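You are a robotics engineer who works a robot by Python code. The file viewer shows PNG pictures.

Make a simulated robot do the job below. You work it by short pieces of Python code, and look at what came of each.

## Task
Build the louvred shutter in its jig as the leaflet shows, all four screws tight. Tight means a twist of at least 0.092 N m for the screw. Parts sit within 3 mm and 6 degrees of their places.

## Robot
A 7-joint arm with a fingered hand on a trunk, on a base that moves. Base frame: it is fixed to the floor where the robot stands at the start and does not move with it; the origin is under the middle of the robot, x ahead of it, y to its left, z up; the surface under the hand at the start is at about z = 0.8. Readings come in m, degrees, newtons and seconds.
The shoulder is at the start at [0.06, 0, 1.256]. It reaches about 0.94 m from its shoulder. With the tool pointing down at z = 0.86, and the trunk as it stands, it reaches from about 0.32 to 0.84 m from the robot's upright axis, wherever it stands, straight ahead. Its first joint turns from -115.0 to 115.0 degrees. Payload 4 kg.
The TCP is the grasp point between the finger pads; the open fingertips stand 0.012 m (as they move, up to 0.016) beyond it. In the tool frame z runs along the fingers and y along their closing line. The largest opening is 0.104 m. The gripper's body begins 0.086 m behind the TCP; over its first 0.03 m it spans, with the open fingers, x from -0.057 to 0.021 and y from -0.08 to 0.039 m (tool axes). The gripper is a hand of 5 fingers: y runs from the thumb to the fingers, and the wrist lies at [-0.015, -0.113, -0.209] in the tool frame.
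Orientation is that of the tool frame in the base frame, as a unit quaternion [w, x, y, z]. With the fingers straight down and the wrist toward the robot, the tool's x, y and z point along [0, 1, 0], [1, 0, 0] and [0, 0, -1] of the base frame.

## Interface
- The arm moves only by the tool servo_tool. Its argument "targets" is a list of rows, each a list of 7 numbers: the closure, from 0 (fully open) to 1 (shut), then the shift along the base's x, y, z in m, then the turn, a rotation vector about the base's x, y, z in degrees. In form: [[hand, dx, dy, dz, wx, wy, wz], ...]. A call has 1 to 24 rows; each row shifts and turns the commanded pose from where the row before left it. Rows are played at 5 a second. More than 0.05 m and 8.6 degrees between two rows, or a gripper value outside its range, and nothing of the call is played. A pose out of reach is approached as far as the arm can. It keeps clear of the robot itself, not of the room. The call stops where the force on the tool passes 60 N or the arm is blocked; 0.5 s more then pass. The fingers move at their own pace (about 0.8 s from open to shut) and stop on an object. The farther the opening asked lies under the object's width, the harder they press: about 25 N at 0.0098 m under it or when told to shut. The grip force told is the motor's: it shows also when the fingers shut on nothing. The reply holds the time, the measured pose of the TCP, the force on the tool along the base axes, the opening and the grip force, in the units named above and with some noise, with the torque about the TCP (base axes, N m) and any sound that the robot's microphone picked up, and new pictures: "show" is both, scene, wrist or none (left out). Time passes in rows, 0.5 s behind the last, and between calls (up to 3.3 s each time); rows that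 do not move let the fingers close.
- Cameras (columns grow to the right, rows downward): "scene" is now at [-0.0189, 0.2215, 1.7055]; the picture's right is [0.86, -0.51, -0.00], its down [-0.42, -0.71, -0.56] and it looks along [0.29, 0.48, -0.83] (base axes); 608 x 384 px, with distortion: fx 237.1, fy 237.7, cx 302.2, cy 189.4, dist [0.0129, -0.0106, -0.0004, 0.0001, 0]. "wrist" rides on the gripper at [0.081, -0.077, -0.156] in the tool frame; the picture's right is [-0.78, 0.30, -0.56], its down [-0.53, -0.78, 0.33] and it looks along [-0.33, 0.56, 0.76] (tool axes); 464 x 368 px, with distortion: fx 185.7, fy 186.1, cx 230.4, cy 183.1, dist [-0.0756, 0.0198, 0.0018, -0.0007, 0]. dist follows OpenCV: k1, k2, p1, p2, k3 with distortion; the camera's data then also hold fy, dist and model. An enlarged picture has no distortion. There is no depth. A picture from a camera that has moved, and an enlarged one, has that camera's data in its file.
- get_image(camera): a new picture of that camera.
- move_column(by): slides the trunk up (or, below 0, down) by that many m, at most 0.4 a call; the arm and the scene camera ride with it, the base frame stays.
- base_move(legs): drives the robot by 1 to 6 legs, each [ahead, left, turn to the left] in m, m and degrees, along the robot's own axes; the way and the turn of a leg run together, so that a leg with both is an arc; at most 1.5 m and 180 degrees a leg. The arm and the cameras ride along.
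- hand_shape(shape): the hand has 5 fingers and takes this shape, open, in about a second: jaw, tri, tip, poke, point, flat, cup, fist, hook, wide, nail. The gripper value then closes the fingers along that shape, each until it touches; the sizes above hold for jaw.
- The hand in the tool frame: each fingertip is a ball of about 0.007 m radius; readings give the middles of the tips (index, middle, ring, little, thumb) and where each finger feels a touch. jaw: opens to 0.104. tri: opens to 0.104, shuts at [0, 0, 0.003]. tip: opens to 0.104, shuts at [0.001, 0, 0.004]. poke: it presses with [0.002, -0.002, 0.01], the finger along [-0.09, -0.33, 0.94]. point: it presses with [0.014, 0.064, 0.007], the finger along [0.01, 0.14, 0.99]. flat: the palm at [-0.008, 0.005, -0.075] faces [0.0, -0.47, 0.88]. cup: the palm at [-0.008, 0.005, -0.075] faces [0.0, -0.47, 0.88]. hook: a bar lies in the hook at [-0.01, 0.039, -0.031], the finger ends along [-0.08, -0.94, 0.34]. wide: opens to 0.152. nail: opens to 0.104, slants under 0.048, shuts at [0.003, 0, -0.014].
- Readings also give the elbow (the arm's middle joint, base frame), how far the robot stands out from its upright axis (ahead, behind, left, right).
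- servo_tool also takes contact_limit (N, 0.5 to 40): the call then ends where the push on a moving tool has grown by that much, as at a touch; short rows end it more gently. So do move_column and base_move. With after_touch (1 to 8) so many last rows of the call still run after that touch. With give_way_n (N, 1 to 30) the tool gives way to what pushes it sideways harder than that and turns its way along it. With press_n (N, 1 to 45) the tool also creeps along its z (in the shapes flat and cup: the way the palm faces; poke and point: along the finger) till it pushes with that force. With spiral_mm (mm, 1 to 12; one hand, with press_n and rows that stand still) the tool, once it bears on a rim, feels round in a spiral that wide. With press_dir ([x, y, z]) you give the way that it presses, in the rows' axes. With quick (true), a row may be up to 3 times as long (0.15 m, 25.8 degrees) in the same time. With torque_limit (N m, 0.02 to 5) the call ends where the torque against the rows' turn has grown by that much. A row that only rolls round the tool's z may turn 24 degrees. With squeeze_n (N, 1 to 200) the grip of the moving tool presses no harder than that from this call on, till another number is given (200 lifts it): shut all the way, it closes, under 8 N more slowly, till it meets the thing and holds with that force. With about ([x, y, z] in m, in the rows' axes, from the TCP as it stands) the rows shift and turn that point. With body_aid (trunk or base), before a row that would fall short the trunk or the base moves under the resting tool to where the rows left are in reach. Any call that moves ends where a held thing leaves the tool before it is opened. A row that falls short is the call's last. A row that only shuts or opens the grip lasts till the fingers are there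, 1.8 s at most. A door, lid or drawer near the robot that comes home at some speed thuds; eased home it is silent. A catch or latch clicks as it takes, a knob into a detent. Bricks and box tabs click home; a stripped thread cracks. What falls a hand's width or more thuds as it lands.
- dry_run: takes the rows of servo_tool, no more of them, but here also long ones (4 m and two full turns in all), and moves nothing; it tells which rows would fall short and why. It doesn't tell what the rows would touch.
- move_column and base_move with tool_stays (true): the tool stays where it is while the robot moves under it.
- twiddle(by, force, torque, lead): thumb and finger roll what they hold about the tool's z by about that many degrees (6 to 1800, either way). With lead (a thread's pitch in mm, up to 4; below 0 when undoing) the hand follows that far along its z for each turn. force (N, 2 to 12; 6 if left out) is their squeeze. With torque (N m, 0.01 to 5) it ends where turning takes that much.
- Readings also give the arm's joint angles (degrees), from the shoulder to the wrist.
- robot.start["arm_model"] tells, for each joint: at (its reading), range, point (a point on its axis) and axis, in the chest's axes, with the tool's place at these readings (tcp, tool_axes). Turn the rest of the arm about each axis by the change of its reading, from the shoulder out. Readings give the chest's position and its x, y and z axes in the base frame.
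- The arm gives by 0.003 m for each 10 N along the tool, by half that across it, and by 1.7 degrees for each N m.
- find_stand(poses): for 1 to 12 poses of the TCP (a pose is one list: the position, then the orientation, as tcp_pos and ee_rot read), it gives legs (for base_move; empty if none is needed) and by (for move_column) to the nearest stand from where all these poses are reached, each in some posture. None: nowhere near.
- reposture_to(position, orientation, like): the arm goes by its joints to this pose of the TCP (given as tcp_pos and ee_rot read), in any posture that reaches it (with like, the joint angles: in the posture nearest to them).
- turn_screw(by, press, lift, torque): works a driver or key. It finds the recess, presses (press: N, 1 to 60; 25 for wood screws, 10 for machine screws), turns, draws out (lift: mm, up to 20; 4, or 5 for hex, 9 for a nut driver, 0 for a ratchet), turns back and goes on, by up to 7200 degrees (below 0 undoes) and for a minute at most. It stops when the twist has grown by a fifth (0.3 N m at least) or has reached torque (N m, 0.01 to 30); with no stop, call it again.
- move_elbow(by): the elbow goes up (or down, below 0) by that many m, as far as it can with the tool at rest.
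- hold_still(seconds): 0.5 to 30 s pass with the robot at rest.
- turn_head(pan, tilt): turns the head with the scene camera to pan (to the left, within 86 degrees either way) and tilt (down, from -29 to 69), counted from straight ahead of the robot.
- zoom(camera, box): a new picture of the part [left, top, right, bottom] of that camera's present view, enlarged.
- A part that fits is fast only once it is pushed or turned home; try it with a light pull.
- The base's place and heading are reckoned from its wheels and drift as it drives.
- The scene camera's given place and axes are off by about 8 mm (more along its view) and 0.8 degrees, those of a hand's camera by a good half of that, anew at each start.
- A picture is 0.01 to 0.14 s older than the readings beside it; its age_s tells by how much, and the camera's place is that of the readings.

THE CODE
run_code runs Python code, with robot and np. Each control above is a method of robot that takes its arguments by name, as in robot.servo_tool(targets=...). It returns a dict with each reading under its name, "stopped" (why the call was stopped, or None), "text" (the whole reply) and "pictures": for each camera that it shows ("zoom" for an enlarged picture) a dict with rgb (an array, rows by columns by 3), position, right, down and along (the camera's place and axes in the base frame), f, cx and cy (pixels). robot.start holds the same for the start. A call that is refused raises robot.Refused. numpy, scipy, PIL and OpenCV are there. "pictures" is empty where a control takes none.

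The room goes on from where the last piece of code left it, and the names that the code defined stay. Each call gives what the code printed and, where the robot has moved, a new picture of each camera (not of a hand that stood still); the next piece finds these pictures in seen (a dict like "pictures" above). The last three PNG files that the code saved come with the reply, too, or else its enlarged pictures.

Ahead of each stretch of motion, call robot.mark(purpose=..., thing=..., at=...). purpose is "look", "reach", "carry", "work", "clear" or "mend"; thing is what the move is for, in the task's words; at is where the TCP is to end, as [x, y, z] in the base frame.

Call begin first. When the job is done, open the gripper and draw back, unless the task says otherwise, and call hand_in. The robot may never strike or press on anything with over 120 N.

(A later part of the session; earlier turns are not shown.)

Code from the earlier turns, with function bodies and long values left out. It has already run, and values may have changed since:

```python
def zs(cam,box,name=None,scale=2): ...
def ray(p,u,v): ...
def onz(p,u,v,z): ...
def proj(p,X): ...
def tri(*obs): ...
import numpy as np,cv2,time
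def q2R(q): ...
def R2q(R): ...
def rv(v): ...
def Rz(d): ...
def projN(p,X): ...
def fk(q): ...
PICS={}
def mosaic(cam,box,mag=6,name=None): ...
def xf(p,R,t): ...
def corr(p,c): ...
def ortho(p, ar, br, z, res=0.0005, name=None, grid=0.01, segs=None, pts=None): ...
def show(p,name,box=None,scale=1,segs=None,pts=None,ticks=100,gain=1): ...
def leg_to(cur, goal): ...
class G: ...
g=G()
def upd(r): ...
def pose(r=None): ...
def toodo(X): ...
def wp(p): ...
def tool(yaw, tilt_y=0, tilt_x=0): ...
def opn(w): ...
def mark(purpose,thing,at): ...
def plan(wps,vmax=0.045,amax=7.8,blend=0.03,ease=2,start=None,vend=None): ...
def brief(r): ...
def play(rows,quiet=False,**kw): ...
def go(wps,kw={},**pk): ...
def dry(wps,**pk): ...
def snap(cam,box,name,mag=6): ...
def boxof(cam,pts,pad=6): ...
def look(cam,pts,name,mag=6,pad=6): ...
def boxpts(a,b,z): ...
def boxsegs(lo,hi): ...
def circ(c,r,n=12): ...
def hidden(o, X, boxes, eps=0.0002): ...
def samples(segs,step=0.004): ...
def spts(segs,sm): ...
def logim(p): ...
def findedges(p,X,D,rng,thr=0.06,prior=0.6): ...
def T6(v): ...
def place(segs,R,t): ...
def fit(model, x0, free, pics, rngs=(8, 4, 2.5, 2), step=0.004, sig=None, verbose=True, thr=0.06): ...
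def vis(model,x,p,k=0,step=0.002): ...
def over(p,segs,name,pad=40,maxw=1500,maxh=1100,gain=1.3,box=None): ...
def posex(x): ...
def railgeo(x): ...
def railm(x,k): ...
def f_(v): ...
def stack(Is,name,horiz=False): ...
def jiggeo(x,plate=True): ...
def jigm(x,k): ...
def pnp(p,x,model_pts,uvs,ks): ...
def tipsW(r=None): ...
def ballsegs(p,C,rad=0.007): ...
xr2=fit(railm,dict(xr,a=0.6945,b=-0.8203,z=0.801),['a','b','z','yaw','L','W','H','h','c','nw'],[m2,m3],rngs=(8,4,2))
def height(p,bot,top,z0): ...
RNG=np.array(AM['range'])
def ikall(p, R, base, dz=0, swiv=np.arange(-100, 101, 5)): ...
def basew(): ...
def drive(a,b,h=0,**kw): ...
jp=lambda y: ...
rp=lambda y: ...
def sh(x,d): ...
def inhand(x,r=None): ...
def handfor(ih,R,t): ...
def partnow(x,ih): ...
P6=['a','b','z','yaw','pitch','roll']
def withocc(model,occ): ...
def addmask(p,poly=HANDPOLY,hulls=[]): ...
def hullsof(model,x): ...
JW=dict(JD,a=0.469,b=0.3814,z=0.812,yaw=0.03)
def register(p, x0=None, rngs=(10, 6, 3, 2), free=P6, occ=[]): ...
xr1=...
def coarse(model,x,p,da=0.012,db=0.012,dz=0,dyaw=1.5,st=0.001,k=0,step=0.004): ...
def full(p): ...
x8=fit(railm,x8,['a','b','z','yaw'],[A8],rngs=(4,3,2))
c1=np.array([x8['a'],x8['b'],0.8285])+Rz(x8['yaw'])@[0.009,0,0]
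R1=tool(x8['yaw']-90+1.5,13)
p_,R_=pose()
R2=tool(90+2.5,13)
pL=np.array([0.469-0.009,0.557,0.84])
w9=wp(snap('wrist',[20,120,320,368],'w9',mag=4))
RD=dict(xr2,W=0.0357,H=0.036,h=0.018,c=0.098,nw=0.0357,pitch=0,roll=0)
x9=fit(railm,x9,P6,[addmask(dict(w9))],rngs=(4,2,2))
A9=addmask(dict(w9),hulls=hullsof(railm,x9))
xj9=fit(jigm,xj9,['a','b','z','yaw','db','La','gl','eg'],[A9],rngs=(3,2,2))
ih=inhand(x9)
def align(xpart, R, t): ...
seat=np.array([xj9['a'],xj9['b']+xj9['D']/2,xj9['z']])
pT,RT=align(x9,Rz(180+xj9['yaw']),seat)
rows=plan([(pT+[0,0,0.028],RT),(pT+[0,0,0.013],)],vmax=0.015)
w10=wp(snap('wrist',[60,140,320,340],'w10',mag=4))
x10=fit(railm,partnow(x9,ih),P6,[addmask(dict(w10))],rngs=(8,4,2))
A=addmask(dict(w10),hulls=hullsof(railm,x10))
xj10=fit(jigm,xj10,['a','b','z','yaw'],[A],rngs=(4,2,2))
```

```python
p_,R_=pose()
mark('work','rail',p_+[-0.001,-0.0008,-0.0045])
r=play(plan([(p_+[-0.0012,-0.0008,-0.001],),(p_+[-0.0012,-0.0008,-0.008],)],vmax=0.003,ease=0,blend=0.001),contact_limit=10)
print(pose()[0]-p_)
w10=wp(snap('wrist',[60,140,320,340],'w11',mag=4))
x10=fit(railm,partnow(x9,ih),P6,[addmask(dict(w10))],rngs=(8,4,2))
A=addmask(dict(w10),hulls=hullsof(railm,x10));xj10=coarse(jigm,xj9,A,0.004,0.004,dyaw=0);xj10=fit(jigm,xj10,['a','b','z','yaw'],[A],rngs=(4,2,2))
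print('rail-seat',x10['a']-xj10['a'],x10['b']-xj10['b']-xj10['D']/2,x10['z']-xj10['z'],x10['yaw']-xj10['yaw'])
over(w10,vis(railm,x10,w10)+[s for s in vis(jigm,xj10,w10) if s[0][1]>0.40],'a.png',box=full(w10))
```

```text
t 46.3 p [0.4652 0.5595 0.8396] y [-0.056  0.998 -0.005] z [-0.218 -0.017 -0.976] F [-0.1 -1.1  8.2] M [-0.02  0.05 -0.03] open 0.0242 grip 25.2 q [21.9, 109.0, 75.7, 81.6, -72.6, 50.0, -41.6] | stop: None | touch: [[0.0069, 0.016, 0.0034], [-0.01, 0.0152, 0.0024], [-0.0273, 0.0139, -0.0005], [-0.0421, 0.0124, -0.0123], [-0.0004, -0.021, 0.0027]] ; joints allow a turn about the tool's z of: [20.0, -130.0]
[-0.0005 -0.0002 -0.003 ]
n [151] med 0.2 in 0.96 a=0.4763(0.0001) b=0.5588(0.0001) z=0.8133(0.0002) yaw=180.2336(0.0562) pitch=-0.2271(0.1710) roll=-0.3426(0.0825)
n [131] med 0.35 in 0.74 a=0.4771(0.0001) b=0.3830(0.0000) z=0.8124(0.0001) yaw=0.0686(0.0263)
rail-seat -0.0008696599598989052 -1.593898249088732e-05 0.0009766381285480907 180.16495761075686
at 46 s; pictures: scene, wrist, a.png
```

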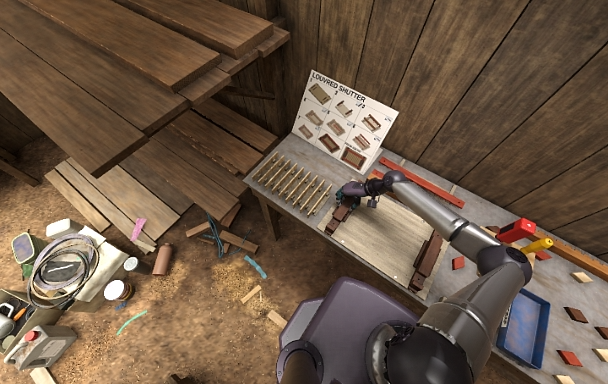

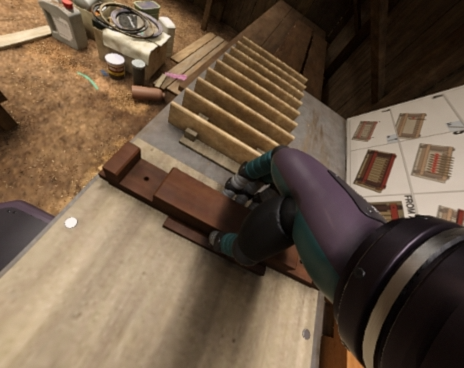

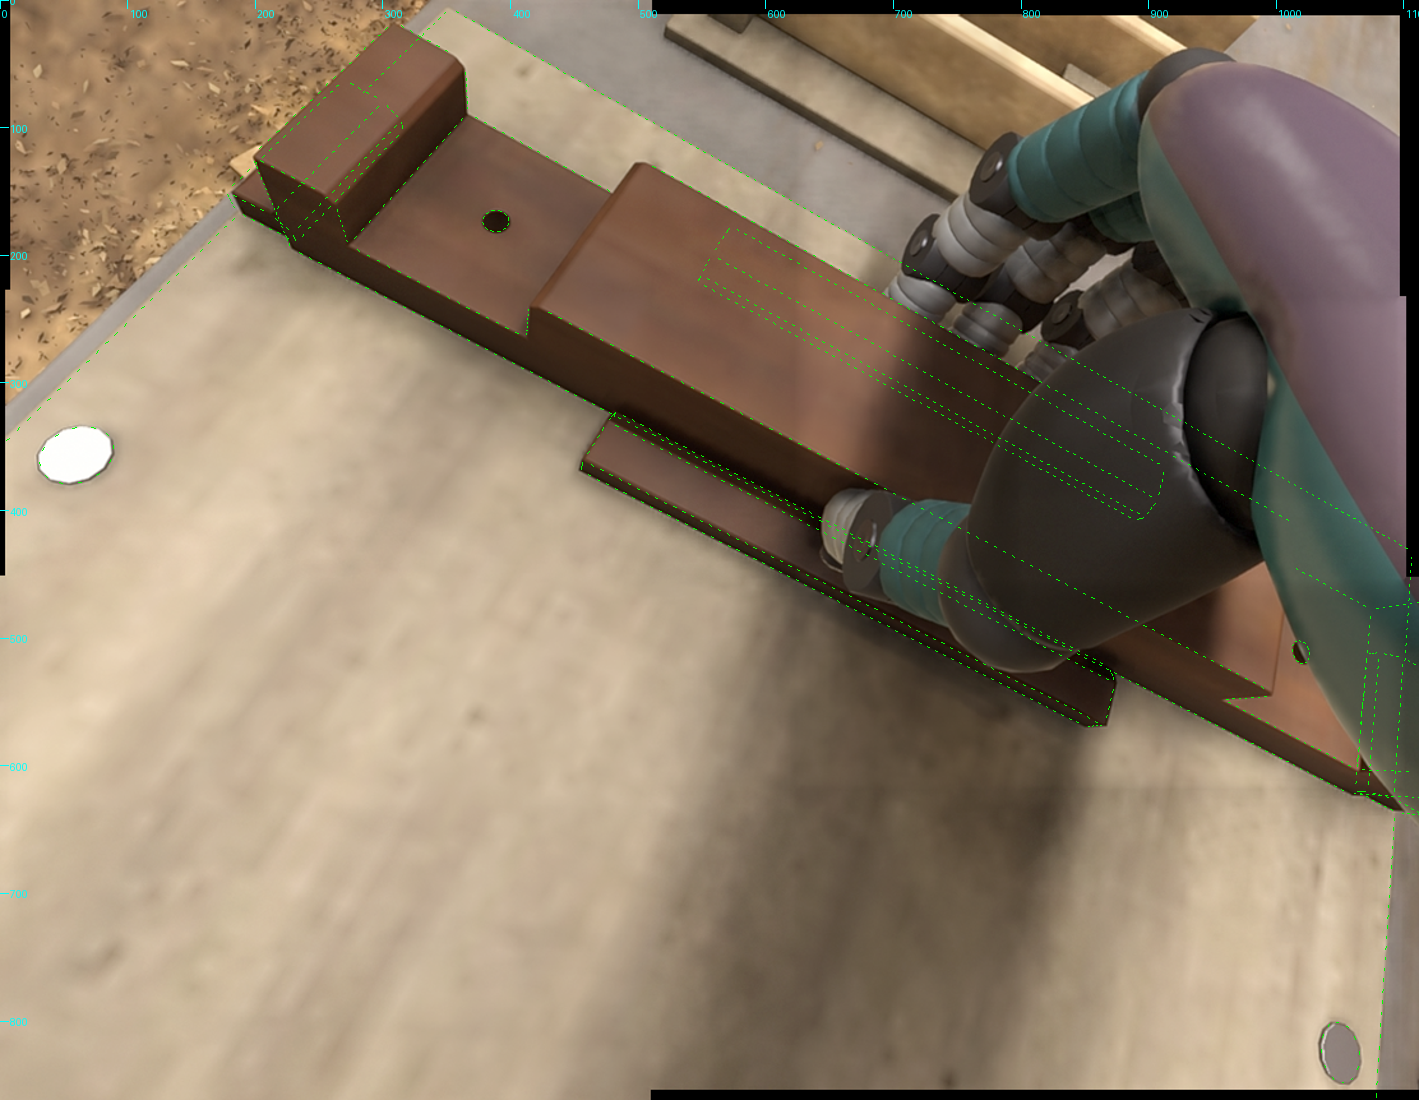

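```python
src9=r'''
def stilegeo(x):
    # part x along the length; grooves on the side y = gs*W/2 ; groove openings at x = g0 + k*gp
    L,W,H,h,c,nw=x['L']/2,x['W']/2,x['H'],x['h'],x['c'],x['nw']/2;ch=0.002;A=np.array;S=[];gs=x['gs']
    prof=[(-L,H),(-L,0),(-c-nw-ch,0),None,(-c-nw,ch),(-c-nw,h),(-c+nw,h),(-c+nw,ch),None,(-c+nw+ch,0),(c-nw-ch,0),None,(c-nw,ch),(c-nw,h),(c+nw,h),(c+nw,ch),None,(c+nw+ch,0),(L,0),(L,H)]
    for s in(-W,W):
        for p,q in zip(prof[:-1],prof[1:]):
            if p and q: S.append((A([p[0],s,p[1]]),A([q[0],s,q[1]])))
    S.append((A([-L,-gs*W,H]),A([L,-gs*W,H])))
    xs=[-L]
    for k in range(9):
        e=x['g0']+k*x['gp'];xs+=[e-x['go']-0.002,e+0.0005]   # e: the opening's +x edge (overhang)
        S.append((A([e,gs*W,H]),A([e,gs*(W-x['gd']),H])))
    xs.append(L)
    for i in range(0,len(xs),2): S.append((A([xs[i],gs*W,H]),A([xs[i+1],gs*W,H])))
    for p in [(-L,0),(-L,H),(L,0),(L,H)]: S.append((A([p[0],-W,p[1]]),A([p[0],W,p[1]])))
    S+=circ([c,0,H],x['r'])+circ([-c,0,H],x['r'])
    B=[([-L,-W,h],[L,W,H]),([-L,-W,0],[-c-nw,W,H]),([-c+nw,-W,0],[c-nw,W,H]),([c+nw,-W,0],[L,W,H])]
    return S,B
def stilem(x,k): return (*stilegeo(x),*posex(x))
def discreg(p,x0=None):
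    x=coarse(jigm,dict(JW,**(x0 or {})),p,0.008,0.008,dz=0.01,dyaw=1.0,st=0.0015,step=0.008)
    def dm(x,k):
        S=[]
        for s in(-1,1):
            for sb in(-1,1): S+=circ([s*x['da'],sb*x['db'],0.0006],x['dr'])
        return S,[],*posex(x)
    x=fit(dm,x,['a','b','z','yaw'],[p],rngs=(5,3,2));x=fit(jigm,x,P6,[p],rngs=(2.5,2,2))
    R1,t1=posex(x);R0,t0=posex(JW);R=R0@R1.T
    return xf(p,R,t0-R@t1),x
'''
exec(src9)
JW=dict(JW,a=0.473,b=0.3825,t=0.012,yaw=0.0)
s4c,x=discreg(wp(PICS['s4']),dict(a=0.470,b=0.386,yaw=-1.0,z=0.80))
x=fit(jigm,dict(JW),['La','Lb','da','db','t','gap','eg','gl'],[s4c],rngs=(2,2))
over(s4c,vis(jigm,JW,s4c),'b.png',gain=1)
xs=dict(a=0.659,b=0.343,z=0.80,yaw=90,pitch=0,roll=0,L=0.420,W=0.0345,H=0.036,h=0.018,c=0.1755,nw=0.037,gs=-1,g0=-0.1345,gp=0.032,go=0.012,gd=0.007,r=0.003)
xs=coarse(stilem,xs,s4c);xs=fit(stilem,xs,['a','b','yaw','L','W','H','h','c','nw','g0','gp','r'],[s4c],rngs=(4,3,2))
over(s4c,vis(stilem,xs,s4c),'a.png',gain=1)
x_=coarse(railm,xr1,s4c);x_=fit(railm,x_,['a','b','yaw','L'],[s4c],rngs=(3,2))
```

```text
n [48] med 0.84 in 0.56 a=0.4755(0.0005) b=0.3863(0.0003) z=0.7931(0.0011) yaw=-1.1909(0.0876)
n [1256] med 0.33 in 0.88 a=0.4729(0.0001) b=0.3864(0.0000) z=0.7979(0.0001) yaw=-0.9061(0.0221) pitch=0.5582(0.0345) roll=0.5630(0.0509)
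n [1251] med 0.27 in 0.88 La=0.2871(0.0001) Lb=0.4509(0.0001) da=0.1324(0.0002) db=0.1104(0.0002) t=0.0116(0.0002) gap=0.0365(0.0001) eg=0.2627(0.0002) gl=0.1199(0.0003)
n [370] med 0.08 in 1.0 a=0.6565(0.0001) b=0.3422(0.0001) yaw=90.0111(0.0171) L=0.4217(0.0002) W=0.0351(0.0001) H=0.0353(0.0001) h=0.0179(0.0002) c=0.1758(0.0001) nw=0.0366(0.0004) g0=-0.1359(0.0002) gp=0.0322(0.0000) r=0.0028(0.0001)
n [291] med 0.2 in 0.99 a=0.5876(0.0001) b=0.8379(0.0001) yaw=97.9884(0.0475) L=0.2602(0.0002)
at 46 s; pictures: b.png, a.png
```

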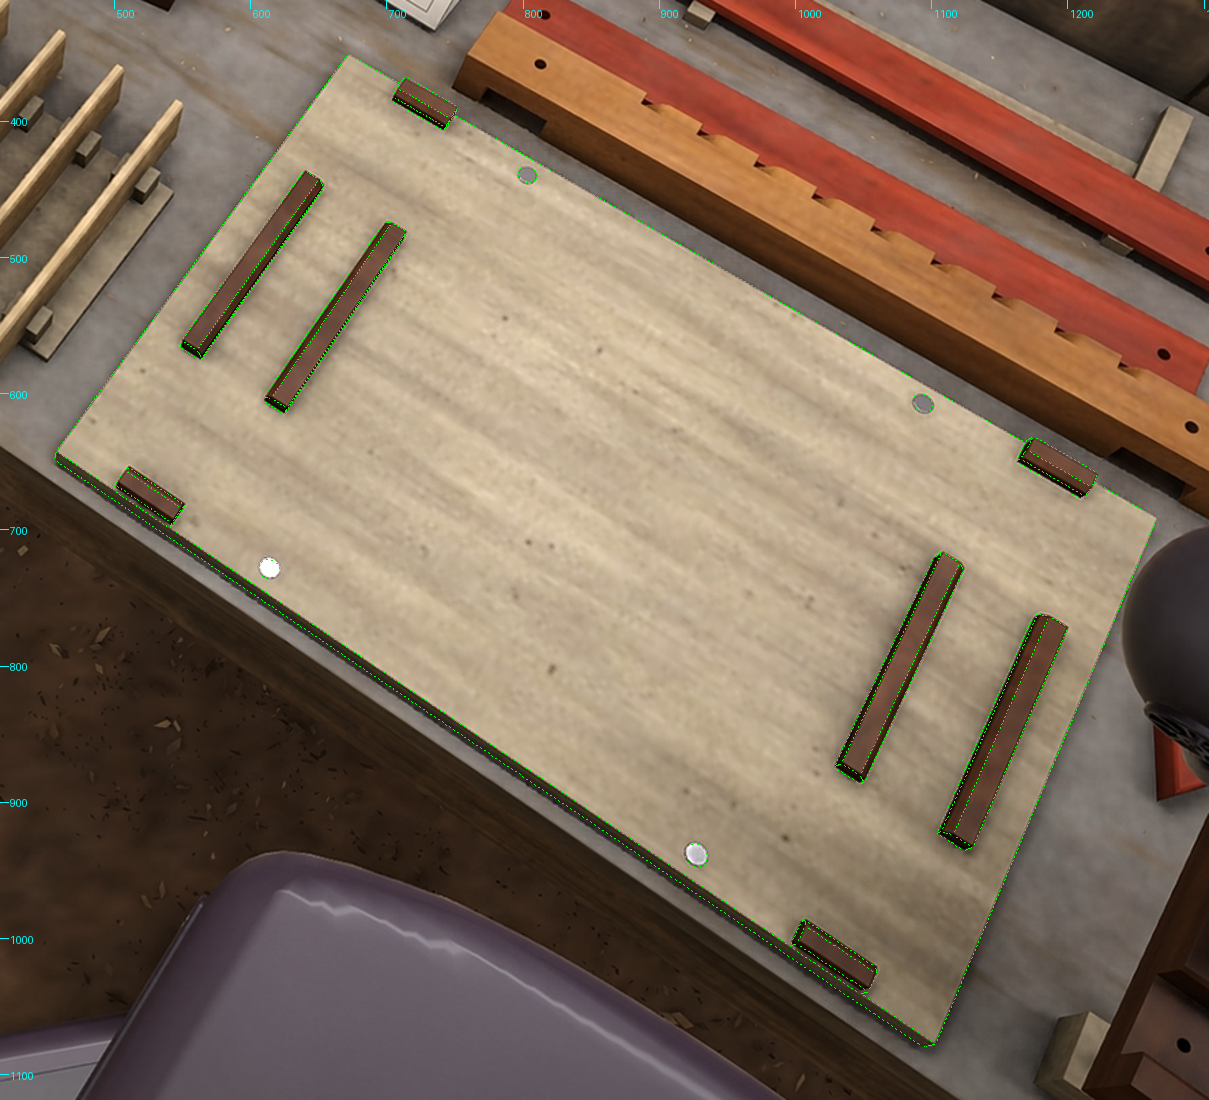

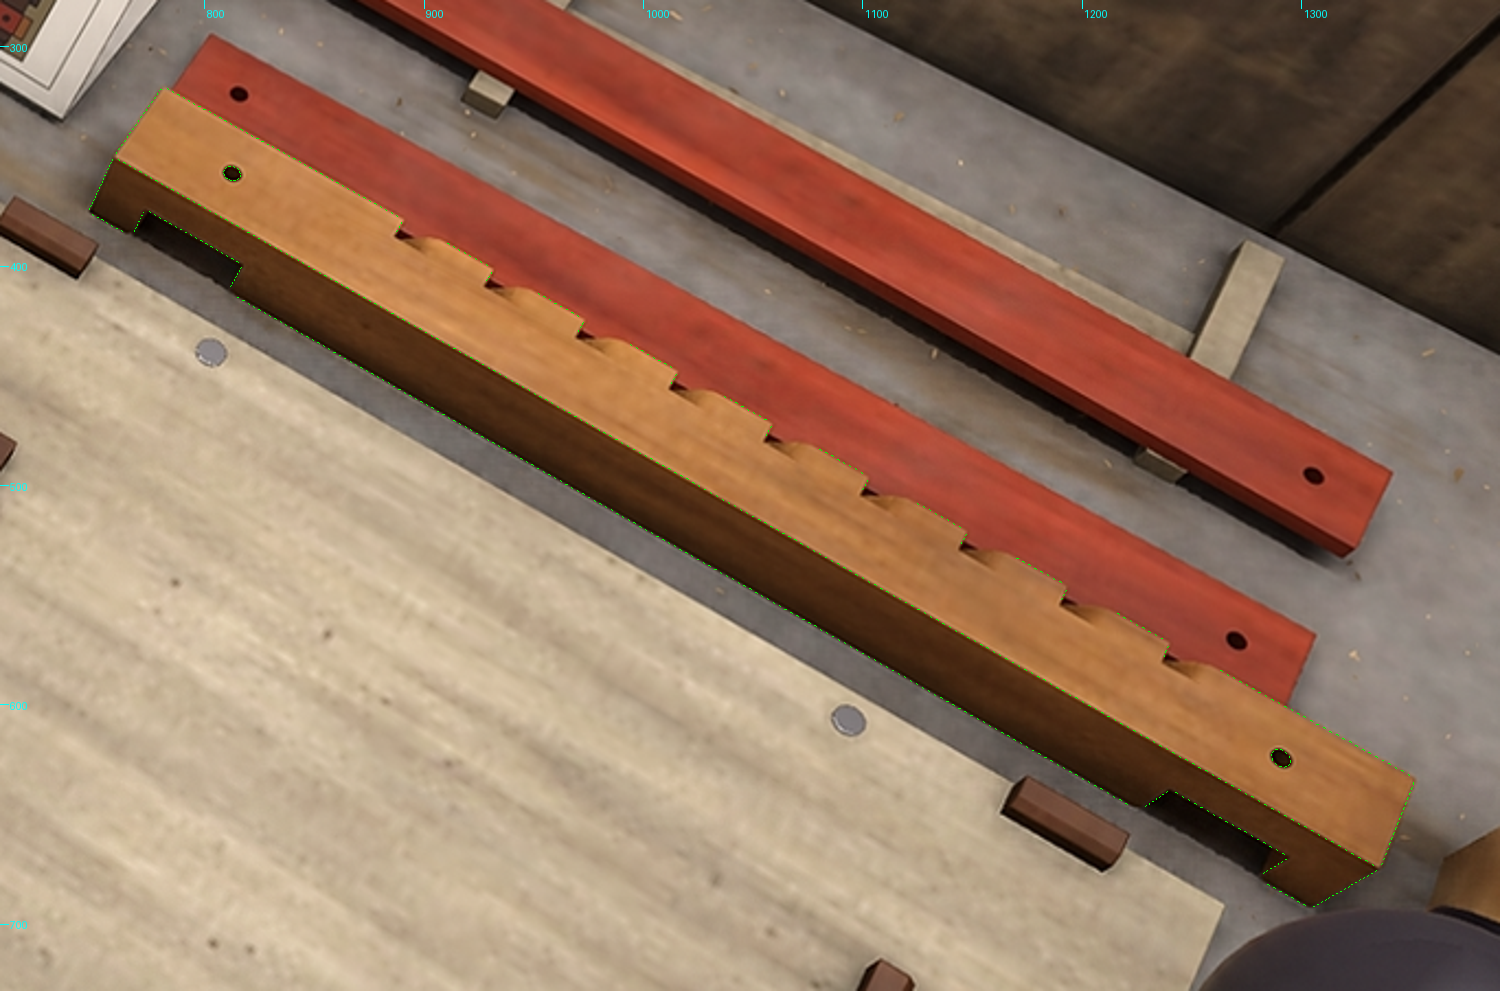

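```python
g.cal['wrist']=np.array([0.0045,0.0015,-0.0055,0,0,0])
SD=dict(xs)
p_,R_=pose()
mark('clear','rail',p_+[0,0,0.06])
r=play([[opn(0.054),0,0,0.002,0,0,0]],quiet=True)
cS=np.array([xs['a'],xs['b']-0.0025,0.8285]);RS=tool(1.5,13)
mark('reach','stile',cS)
r=go([(p_+[0,0,0.07],),(cS+[-0.02,0.02,0.09],RS),(cS+[0,0,0.05],)],blend=0.035)
w12=wp(snap('wrist',[0,95,330,350],'w12',mag=4))
A=addmask(dict(w12));x12=coarse(stilem,xs,A,dz=0.004,dyaw=0.5);x12=fit(stilem,x12,['a','b','z','yaw'],[A],rngs=(4,2,2))
over(w12,vis(stilem,x12,w12),'a.png',box=full(w12))
```

```text
t 51.9 p [0.6572 0.3378 0.8772] y [ 1.     0.023 -0.007] z [-0.011  0.221 -0.975] F [-0.1 -0.2 -0.2] M [-0.02  0.01  0.02] open 0.0541 grip 0.0 q [43.9, 97.6, 68.6, 89.7, -129.3, 38.7, 71.2] | stop: None | joints allow a turn about the tool's z of: [160.0, -20.0]
n [253] med 0.22 in 0.96 a=0.6548(0.0000) b=0.3409(0.0001) z=0.8015(0.0001) yaw=90.1110(0.0092)
at 52 s; pictures: scene, wrist, a.png
```

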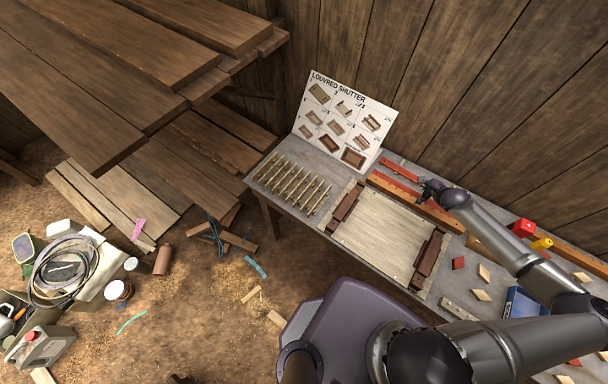

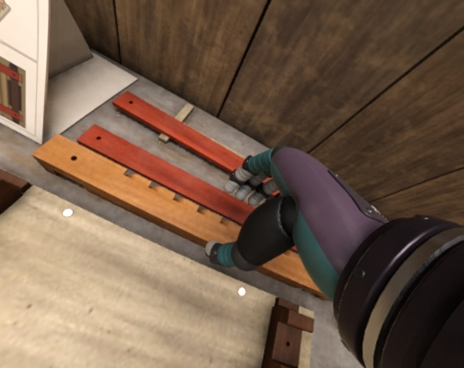

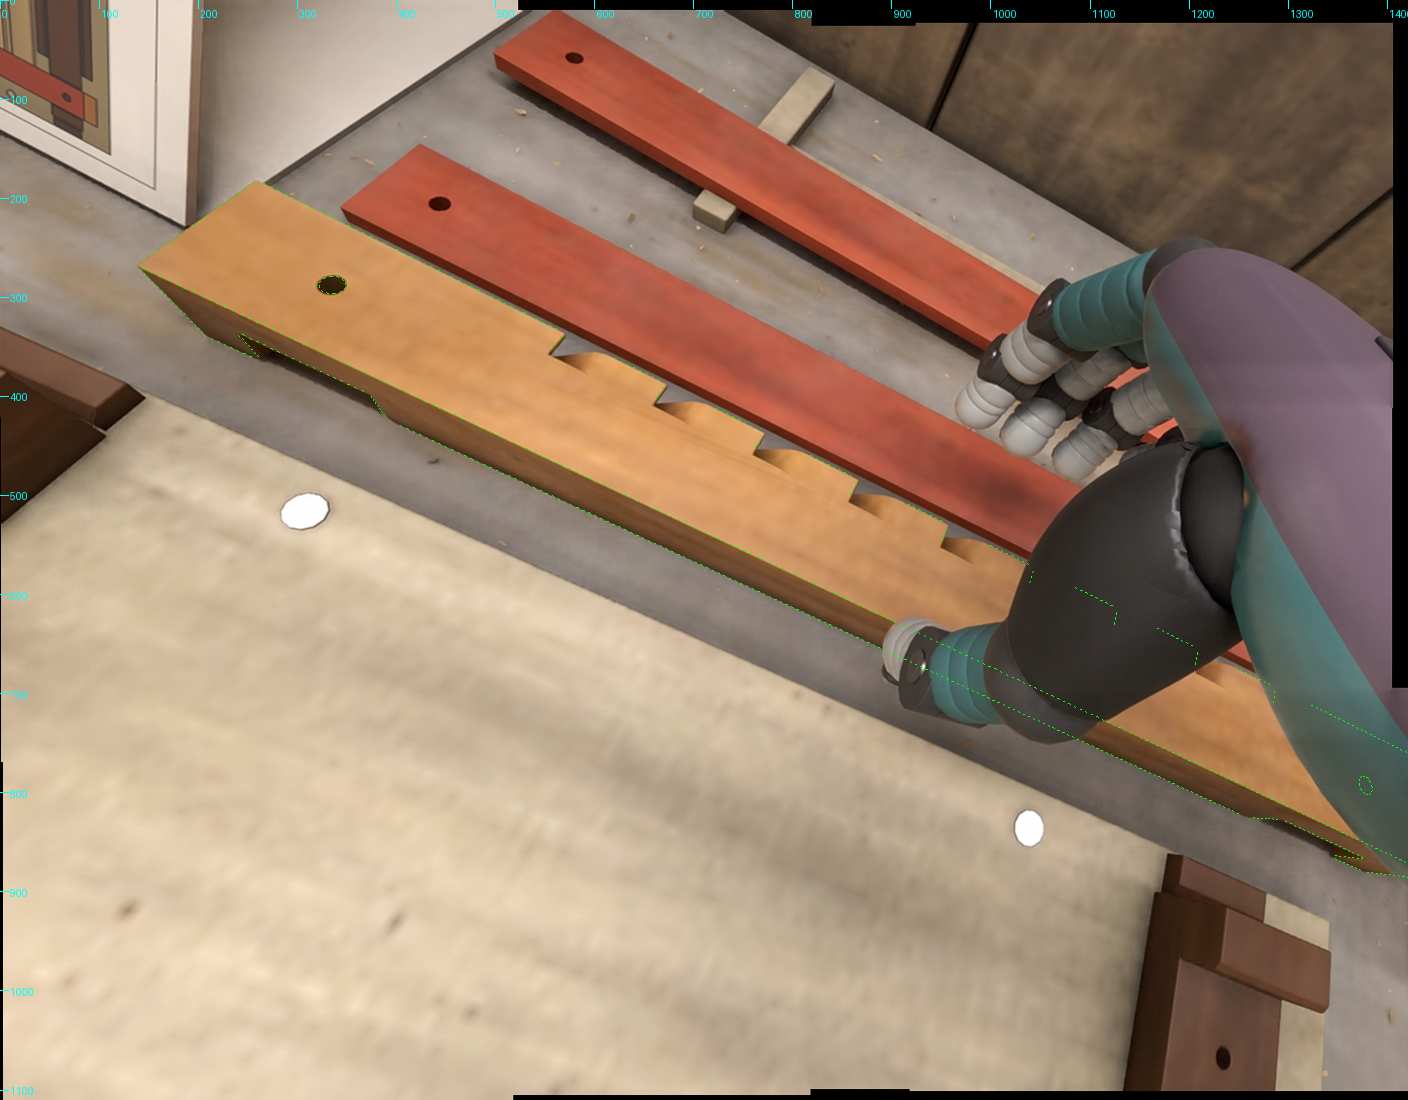

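```python
cS=np.array([x12['a'],x12['b']-0.002,0.829]);RS=tool(x12['yaw']-90+2.5,13)
mark('reach','stile',cS)
r=go([(cS+[0,0,0.025],RS,opn(0.052)),(cS,)],vmax=0.015)
r=play([[1,0,0,0,0,0,0]])
p_,R_=pose()
pN=np.array([0.473-0.098,0.3825-0.002,0.841])
mark('carry','stile',pN)
r=go([(p_+[0,0,0.075],),(pN+[0.02,0,0.065],),(pN+[0,0,0.05],)],blend=0.025,vmax=0.035)
w13=wp(snap('wrist',[0,95,330,350],'w13',mag=4))
show(w13,'a.png',scale=1,gain=1.3)
```

```text
t 53.6 p [0.6546 0.3398 0.8316] y [ 0.999  0.046 -0.001] z [-0.011  0.223 -0.975] F [ 0.3 -0.1 -0.1] M [ 0.   -0.02 -0.01] open 0.0522 grip 0.1 q [43.4, 103.7, 66.6, 85.5, -134.4, 34.9, 70.2] | stop: None | joints allow a turn about the tool's z of: [150.0, -120.0]
t 55.4 p [0.6544 0.3399 0.8316] y [0.999 0.05  0.002] z [-0.009  0.226 -0.974] F [-0.8  0.6  0.2] M [0.01 0.03 0.17] open 0.0257 grip 25.1 q [43.5, 103.6, 66.6, 85.5, -134.3, 34.7, 70.0] | stop: None | mean force: [0.08, 0.24, 0.2] ; touch: [[0.0063, 0.0162, 0.0041], [-0.0098, 0.0144, 0.0042], [-0.0276, 0.014, -0.0009], [-0.0441, 0.0128, -0.0108], [0.0, -0.0187, 0.0036]] ; joints allow a turn about the tool's z of: [150.0, -120.0]
t 58.4 p [0.3918 0.3803 0.8985] y [0.999 0.047 0.002] z [-0.009  0.227 -0.974] F [-0.4 -0.1 -3.3] M [-0.01 -0.05  0.02] open 0.0244 grip 24.8 q [67.0, 112.1, 57.6, 137.2, -163.9, 68.0, 87.7] | stop: None | touch: [[0.0066, 0.0175, 0.0043], [-0.0107, 0.0147, 0.004], [-0.0269, 0.0142, 0.0001], [-0.0426, 0.0135, -0.0112], [-0.0002, -0.0182, 0.0027]] ; out of reach, approached as far as the arm can: row 12 (row 12: joint 5 at its end (1 is at the shoulder); short by 0.006 m and 0.0 degrees) ; joints allow a turn about the tool's z of: [0.0, -330.0]
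at 58 s; pictures: scene, wrist, a.png
```

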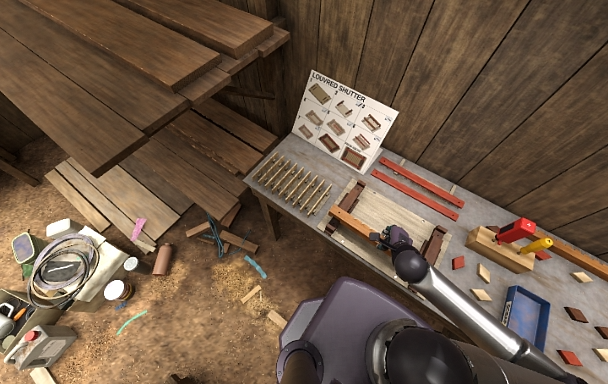

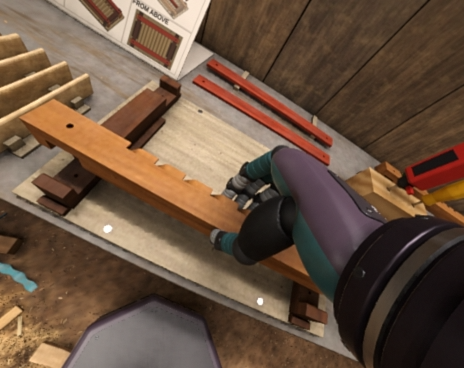

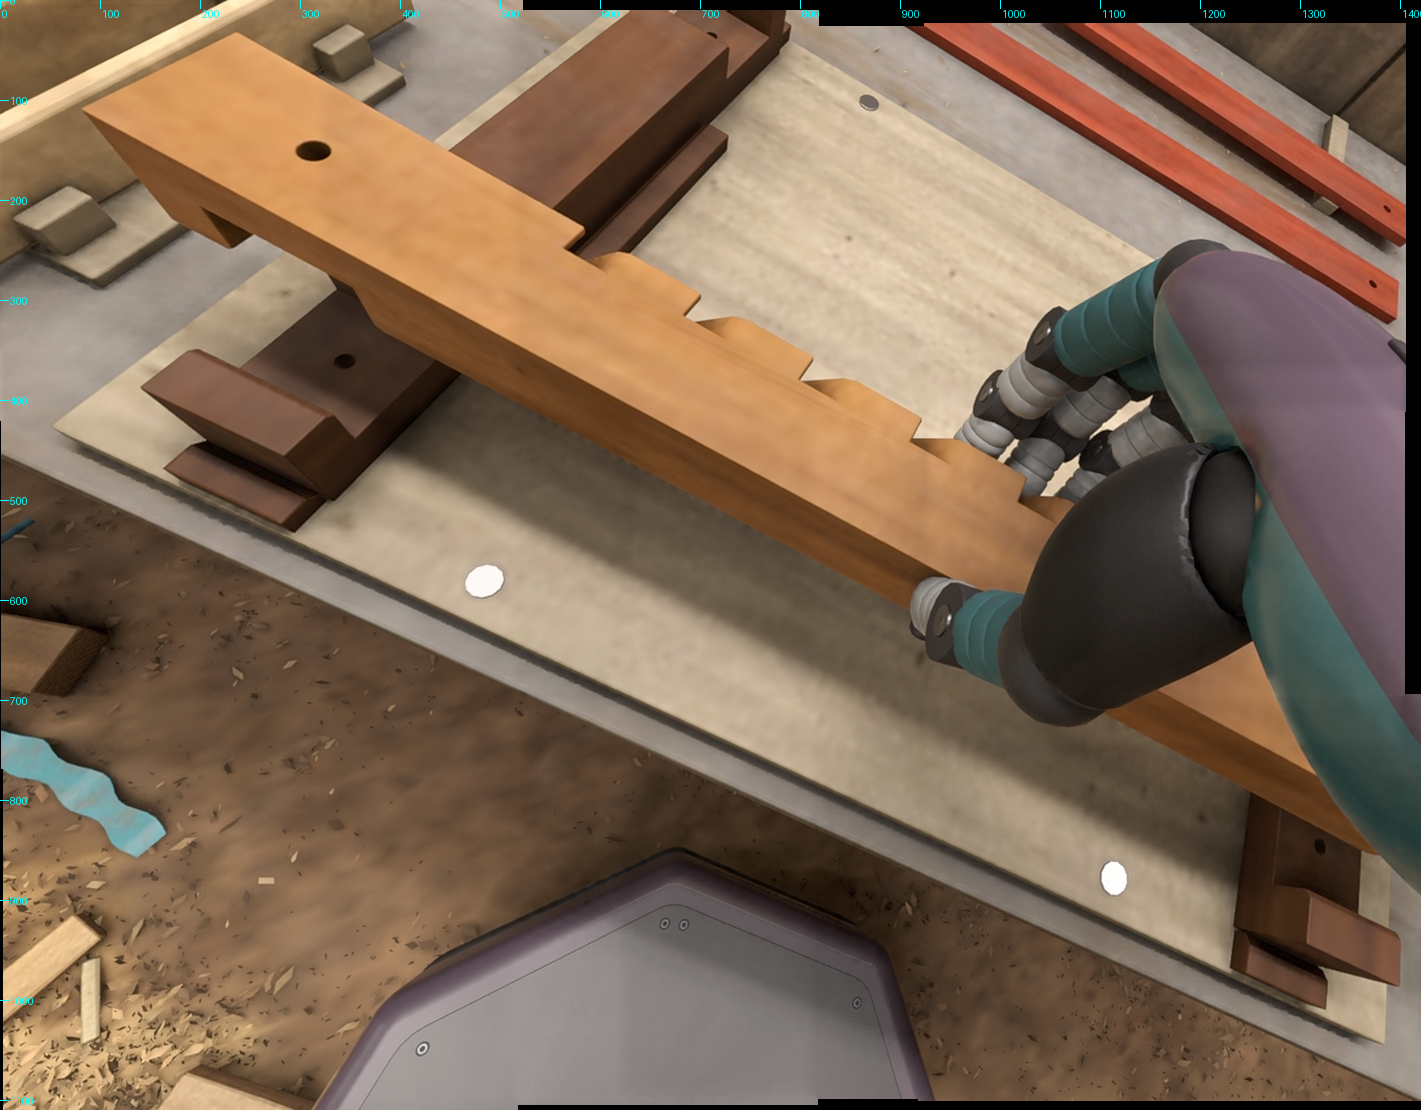

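```python
print(g.Rw@g.last['elbow'],g.last['chest position'])
for P_ in(pose()[0],pN):
    o,D=ikall(P_,RS,basew(),g.last['chest position'][2]-1.2556);print(D)
    for s,fl,q,E in o:
        if fl==0 and s%20==0 and s>=-40: print(s,q.round(0),E.round(2))
```

```text
[ 0.207  -0.0299  1.1217] [-0.0937, 0.2545, 1.2531]
0.25807166707064383
-40 [ -52.   69.  -33.  137.  165.   61. -118.] [0.28 0.53 1.38]
-20 [ -34.   61.  -18.  137.  169.   57. -139.] [0.34 0.44 1.42]
0 [ -12.   58.   -0.  137.  174.   54. -161.] [0.37 0.33 1.44]
20 [   9.   61.   18.  137. -179.   53.  176.] [0.38 0.22 1.42]
40 [  27.   69.   33.  137. -173.   54.  153.] [0.37 0.12 1.38]
60 [  42.   81.   45.  137. -168.   58.  131.] [0.33 0.04 1.31]
80 [  54.   95.   52.  137. -165.   62.  110.] [ 0.28 -0.01  1.22]
100 [  65.  110.   57.  137. -164.   67.   90.] [ 0.21 -0.03  1.13]
0.28489607403005357
-40 [ -50.   80.  -26.  132.  175.   66. -121.] [0.3  0.53 1.31]
-20 [ -32.   74.  -14.  132.  175.   64. -141.] [0.36 0.45 1.35]
0 [ -14.   72.   -0.  132.  176.   63. -162.] [0.4  0.35 1.36]
20 [  5.  74.  14. 132. 177.  62. 178.] [0.41 0.24 1.35]
40 [ 23.  80.  26. 132. 179.  61. 157.] [0.4  0.13 1.31]
60 [  39.   90.   35.  132. -179.   61.  136.] [0.35 0.05 1.25]
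80 [  53.  101.   42.  132. -177.   62.  115.] [ 0.28 -0.01  1.18]
100 [  67.  114.   46.  132. -176.   63.   95.] [ 0.2  -0.02  1.11]
at 58 s; pictures: none, as the robot has not moved
```

```python
def margin(q): return np.min(np.minimum(q-RNG[:,0],RNG[:,1]-q))
for B_ in[(0.02,0.27,0),(-0.08,0.27,0),(0.02,0.15,0),(0.02,0.05,0),(0.02,-0.05,0),(0.02,-0.12,0),(-0.05,0.1,0)]:
    print(B_)
    for P_ in(pose()[0],pN):
        o,D=ikall(P_,RS,B_)
        print('  ',round(D,3),[(int(s),q.round(0).tolist()) for s,fl,q,E in o if fl==0 and s in(0,50,90)])
```

```text
(0.02, 0.27, 0)
   0.26 [(0, [-13.0, 59.0, -0.0, 136.0, 175.0, 54.0, -161.0]), (50, [35.0, 75.0, 39.0, 136.0, -170.0, 56.0, 142.0]), (90, [60.0, 103.0, 55.0, 136.0, -164.0, 65.0, 100.0])]
   0.287 [(0, [-14.0, 72.0, -0.0, 132.0, 176.0, 63.0, -161.0]), (50, [31.0, 85.0, 31.0, 132.0, -180.0, 61.0, 147.0]), (90, [60.0, 108.0, 44.0, 132.0, -177.0, 62.0, 105.0])]
(-0.08, 0.27, 0)
   0.344 [(0, [-9.0, 57.0, -0.0, 121.0, 169.0, 37.0, -158.0]), (50, [35.0, 74.0, 45.0, 121.0, -159.0, 41.0, 130.0]), (90, [55.0, 103.0, 66.0, 121.0, -151.0, 57.0, 89.0])]
   0.36 [(0, [-9.0, 67.0, 0.0, 118.0, 171.0, 44.0, -160.0]), (50, [32.0, 82.0, 38.0, 118.0, -170.0, 45.0, 138.0]), (90, [55.0, 108.0, 58.0, 118.0, -161.0, 54.0, 94.0])]
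(0.02, 0.15, 0)
   0.305 [(0, [-39.0, 57.0, -0.0, 128.0, -162.0, 44.0, -156.0]), (50, [7.0, 74.0, 43.0, 128.0, -152.0, 63.0, 152.0]), (90, [28.0, 103.0, 62.0, 128.0, -158.0, 78.0, 117.0])]
   0.328 [(0, [-42.0, 69.0, -0.0, 124.0, -162.0, 51.0, -153.0]), (50, [1.0, 83.0, 36.0, 124.0, -160.0, 66.0, 158.0]), (90, [26.0, 108.0, 53.0, 124.0, -167.0, 76.0, 123.0])]
(0.02, 0.05, 0)
   0.369 [(0, [-53.0, 57.0, 0.0, 116.0, -141.0, 34.0, -165.0]), (50, [-10.0, 74.0, 46.0, 116.0, -138.0, 62.0, 151.0]), (90, [8.0, 103.0, 68.0, 116.0, -151.0, 82.0, 122.0])]
   0.388 [(0, [-55.0, 67.0, -0.0, 113.0, -144.0, 39.0, -159.0]), (50, [-15.0, 82.0, 40.0, 113.0, -145.0, 64.0, 158.0]), (90, [6.0, 108.0, 61.0, 113.0, -158.0, 80.0, 127.0])]
(0.02, -0.05, 0)
   0.446 [(0, [-61.0, 60.0, 0.0, 101.0, -114.0, 27.0, 173.0]), (50, [-24.0, 76.0, 48.0, 101.0, -127.0, 61.0, 145.0]), (90, [-9.0, 103.0, 74.0, 101.0, -145.0, 82.0, 122.0])]
   0.463 [(0, [-63.0, 69.0, 0.0, 97.0, -121.0, 30.0, -178.0]), (50, [-28.0, 83.0, 43.0, 97.0, -132.0, 61.0, 151.0]), (90, [-11.0, 108.0, 69.0, 97.0, -151.0, 80.0, 127.0])]
(0.02, -0.12, 0)
   0.505 [(0, [-65.0, 64.0, 0.0, 88.0, -93.0, 27.0, 153.0]), (50, [-32.0, 79.0, 48.0, 88.0, -119.0, 60.0, 139.0]), (90, [-20.0, 103.0, 77.0, 88.0, -142.0, 81.0, 120.0])]
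   0.52 [(0, [-67.0, 72.0, -0.0, 84.0, -99.0, 28.0, 162.0]), (50, [-36.0, 85.0, 44.0, 84.0, -124.0, 59.0, 145.0]), (90, [-22.0, 108.0, 73.0, 84.0, -147.0, 78.0, 124.0])]
(-0.05, 0.1, 0)
   0.381 [(0, [-38.0, 57.0, 0.0, 114.0, -157.0, 31.0, -164.0]), (50, [3.0, 74.0, 46.0, 114.0, -143.0, 54.0, 142.0]), (90, [21.0, 103.0, 69.0, 114.0, -151.0, 73.0, 110.0])]
   0.397 [(0, [-40.0, 67.0, 0.0, 111.0, -158.0, 37.0, -160.0]), (50, [-1.0, 82.0, 41.0, 111.0, -151.0, 56.0, 149.0]), (90, [20.0, 108.0, 62.0, 111.0, -159.0, 70.0, 115.0])]
at 58 s; pictures: none, as the robot has not moved
```

```python
mark('carry','stile',pN)
r=drive(0.03,-0.15,0,tool_stays=True)
print(g.Rw@g.last['elbow'])
w14=wp(snap('wrist',[0,70,330,350],'w14',mag=4))
show(w14,'a.png',scale=0.9,gain=1.3)
```

```text
t 61.9 p [0.3912 0.3765 0.8988] y [ 0.999  0.05  -0.001] z [-0.012  0.224 -0.974] F [ 1.4 -0.  -3.1] M [-0.02  0.03  0.  ] open 0.0244 grip 25.6 q [29.5, 109.5, 65.4, 128.8, -159.8, 83.0, 111.1] | stop: None | touch: [[0.0063, 0.017, 0.0044], [-0.0107, 0.0154, 0.0038], [-0.0278, 0.0138, -0.0003], [-0.0429, 0.0133, -0.0113], [-0.0002, -0.0191, 0.003]] ; cut short: leg 1
leg [ 0.01  -0.422  0.2  ] took 3.5 base [0.0261 0.1342 0.1   ]
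[ 0.369  -0.0237  1.1334]
at 62 s; pictures: scene, wrist, a.png
```

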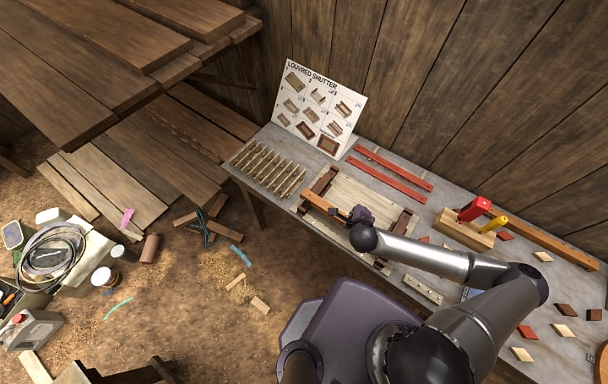

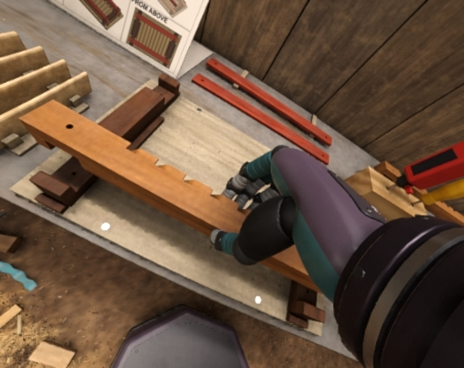

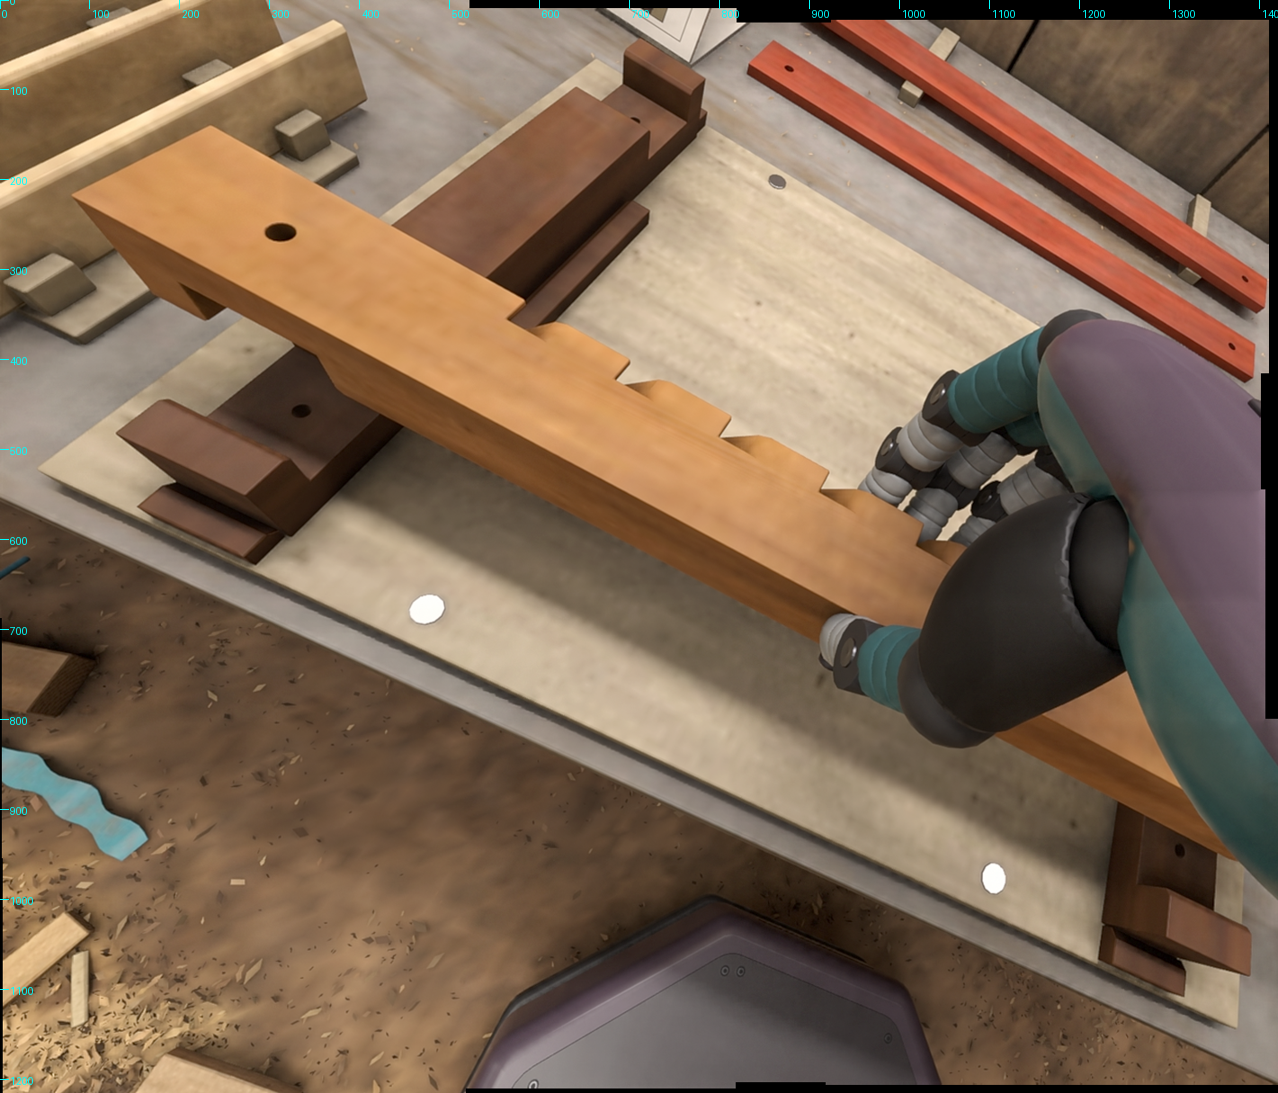

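```python
mark('carry','stile',pN)
r=upd(robot.move_elbow(by=0.19));brief(r);print(g.Rw@g.last['elbow'])
r=drive(0.03,-0.15,0,tool_stays=True)
print(g.Rw@g.last['elbow'])
w14=wp(snap('wrist',[0,70,330,350],'w14',mag=4))
show(w14,'a.png',scale=0.9,gain=1.3)
```

```text
t 63.6 p [0.3914 0.377  0.899 ] y [0.999 0.048 0.   ] z [-0.011  0.225 -0.974] F [ 0.4  0.6 -3.5] M [ 0.01 -0.   -0.01] open 0.0236 grip 24.4 q [9.8, 78.5, 48.6, 128.9, -150.8, 67.3, 145.5] | stop: None | touch: [[0.0056, 0.0172, 0.0039], [-0.0107, 0.0152, 0.0045], [-0.0261, 0.0139, 0.0], [-0.044, 0.013, -0.0117], [-0.0008, -0.0187, 0.003]]
[0.4223 0.0799 1.3228]
t 69.8 p [0.3904 0.3789 0.8984] y [ 0.999  0.05  -0.   ] z [-0.011  0.223 -0.975] F [ 0.3  0.3 -3. ] M [ 0.02  0.04 -0.01] open 0.0234 grip 25.6 q [-29.1, 87.1, 61.4, 84.7, -126.0, 69.7, 131.1] | stop: None | touch: [[0.0075, 0.0169, 0.0035], [-0.0107, 0.0153, 0.0037], [-0.0262, 0.0141, 0.0004], [-0.0429, 0.0129, -0.0113], [-0.0012, -0.0193, 0.003]]
leg [ 0.004 -0.284 -0.1  ] took 6.199999999999996 base [ 0.0278 -0.1472  0.2   ]
[0.3893 0.0243 1.2642]
at 70 s; pictures: scene, wrist, a.png
```

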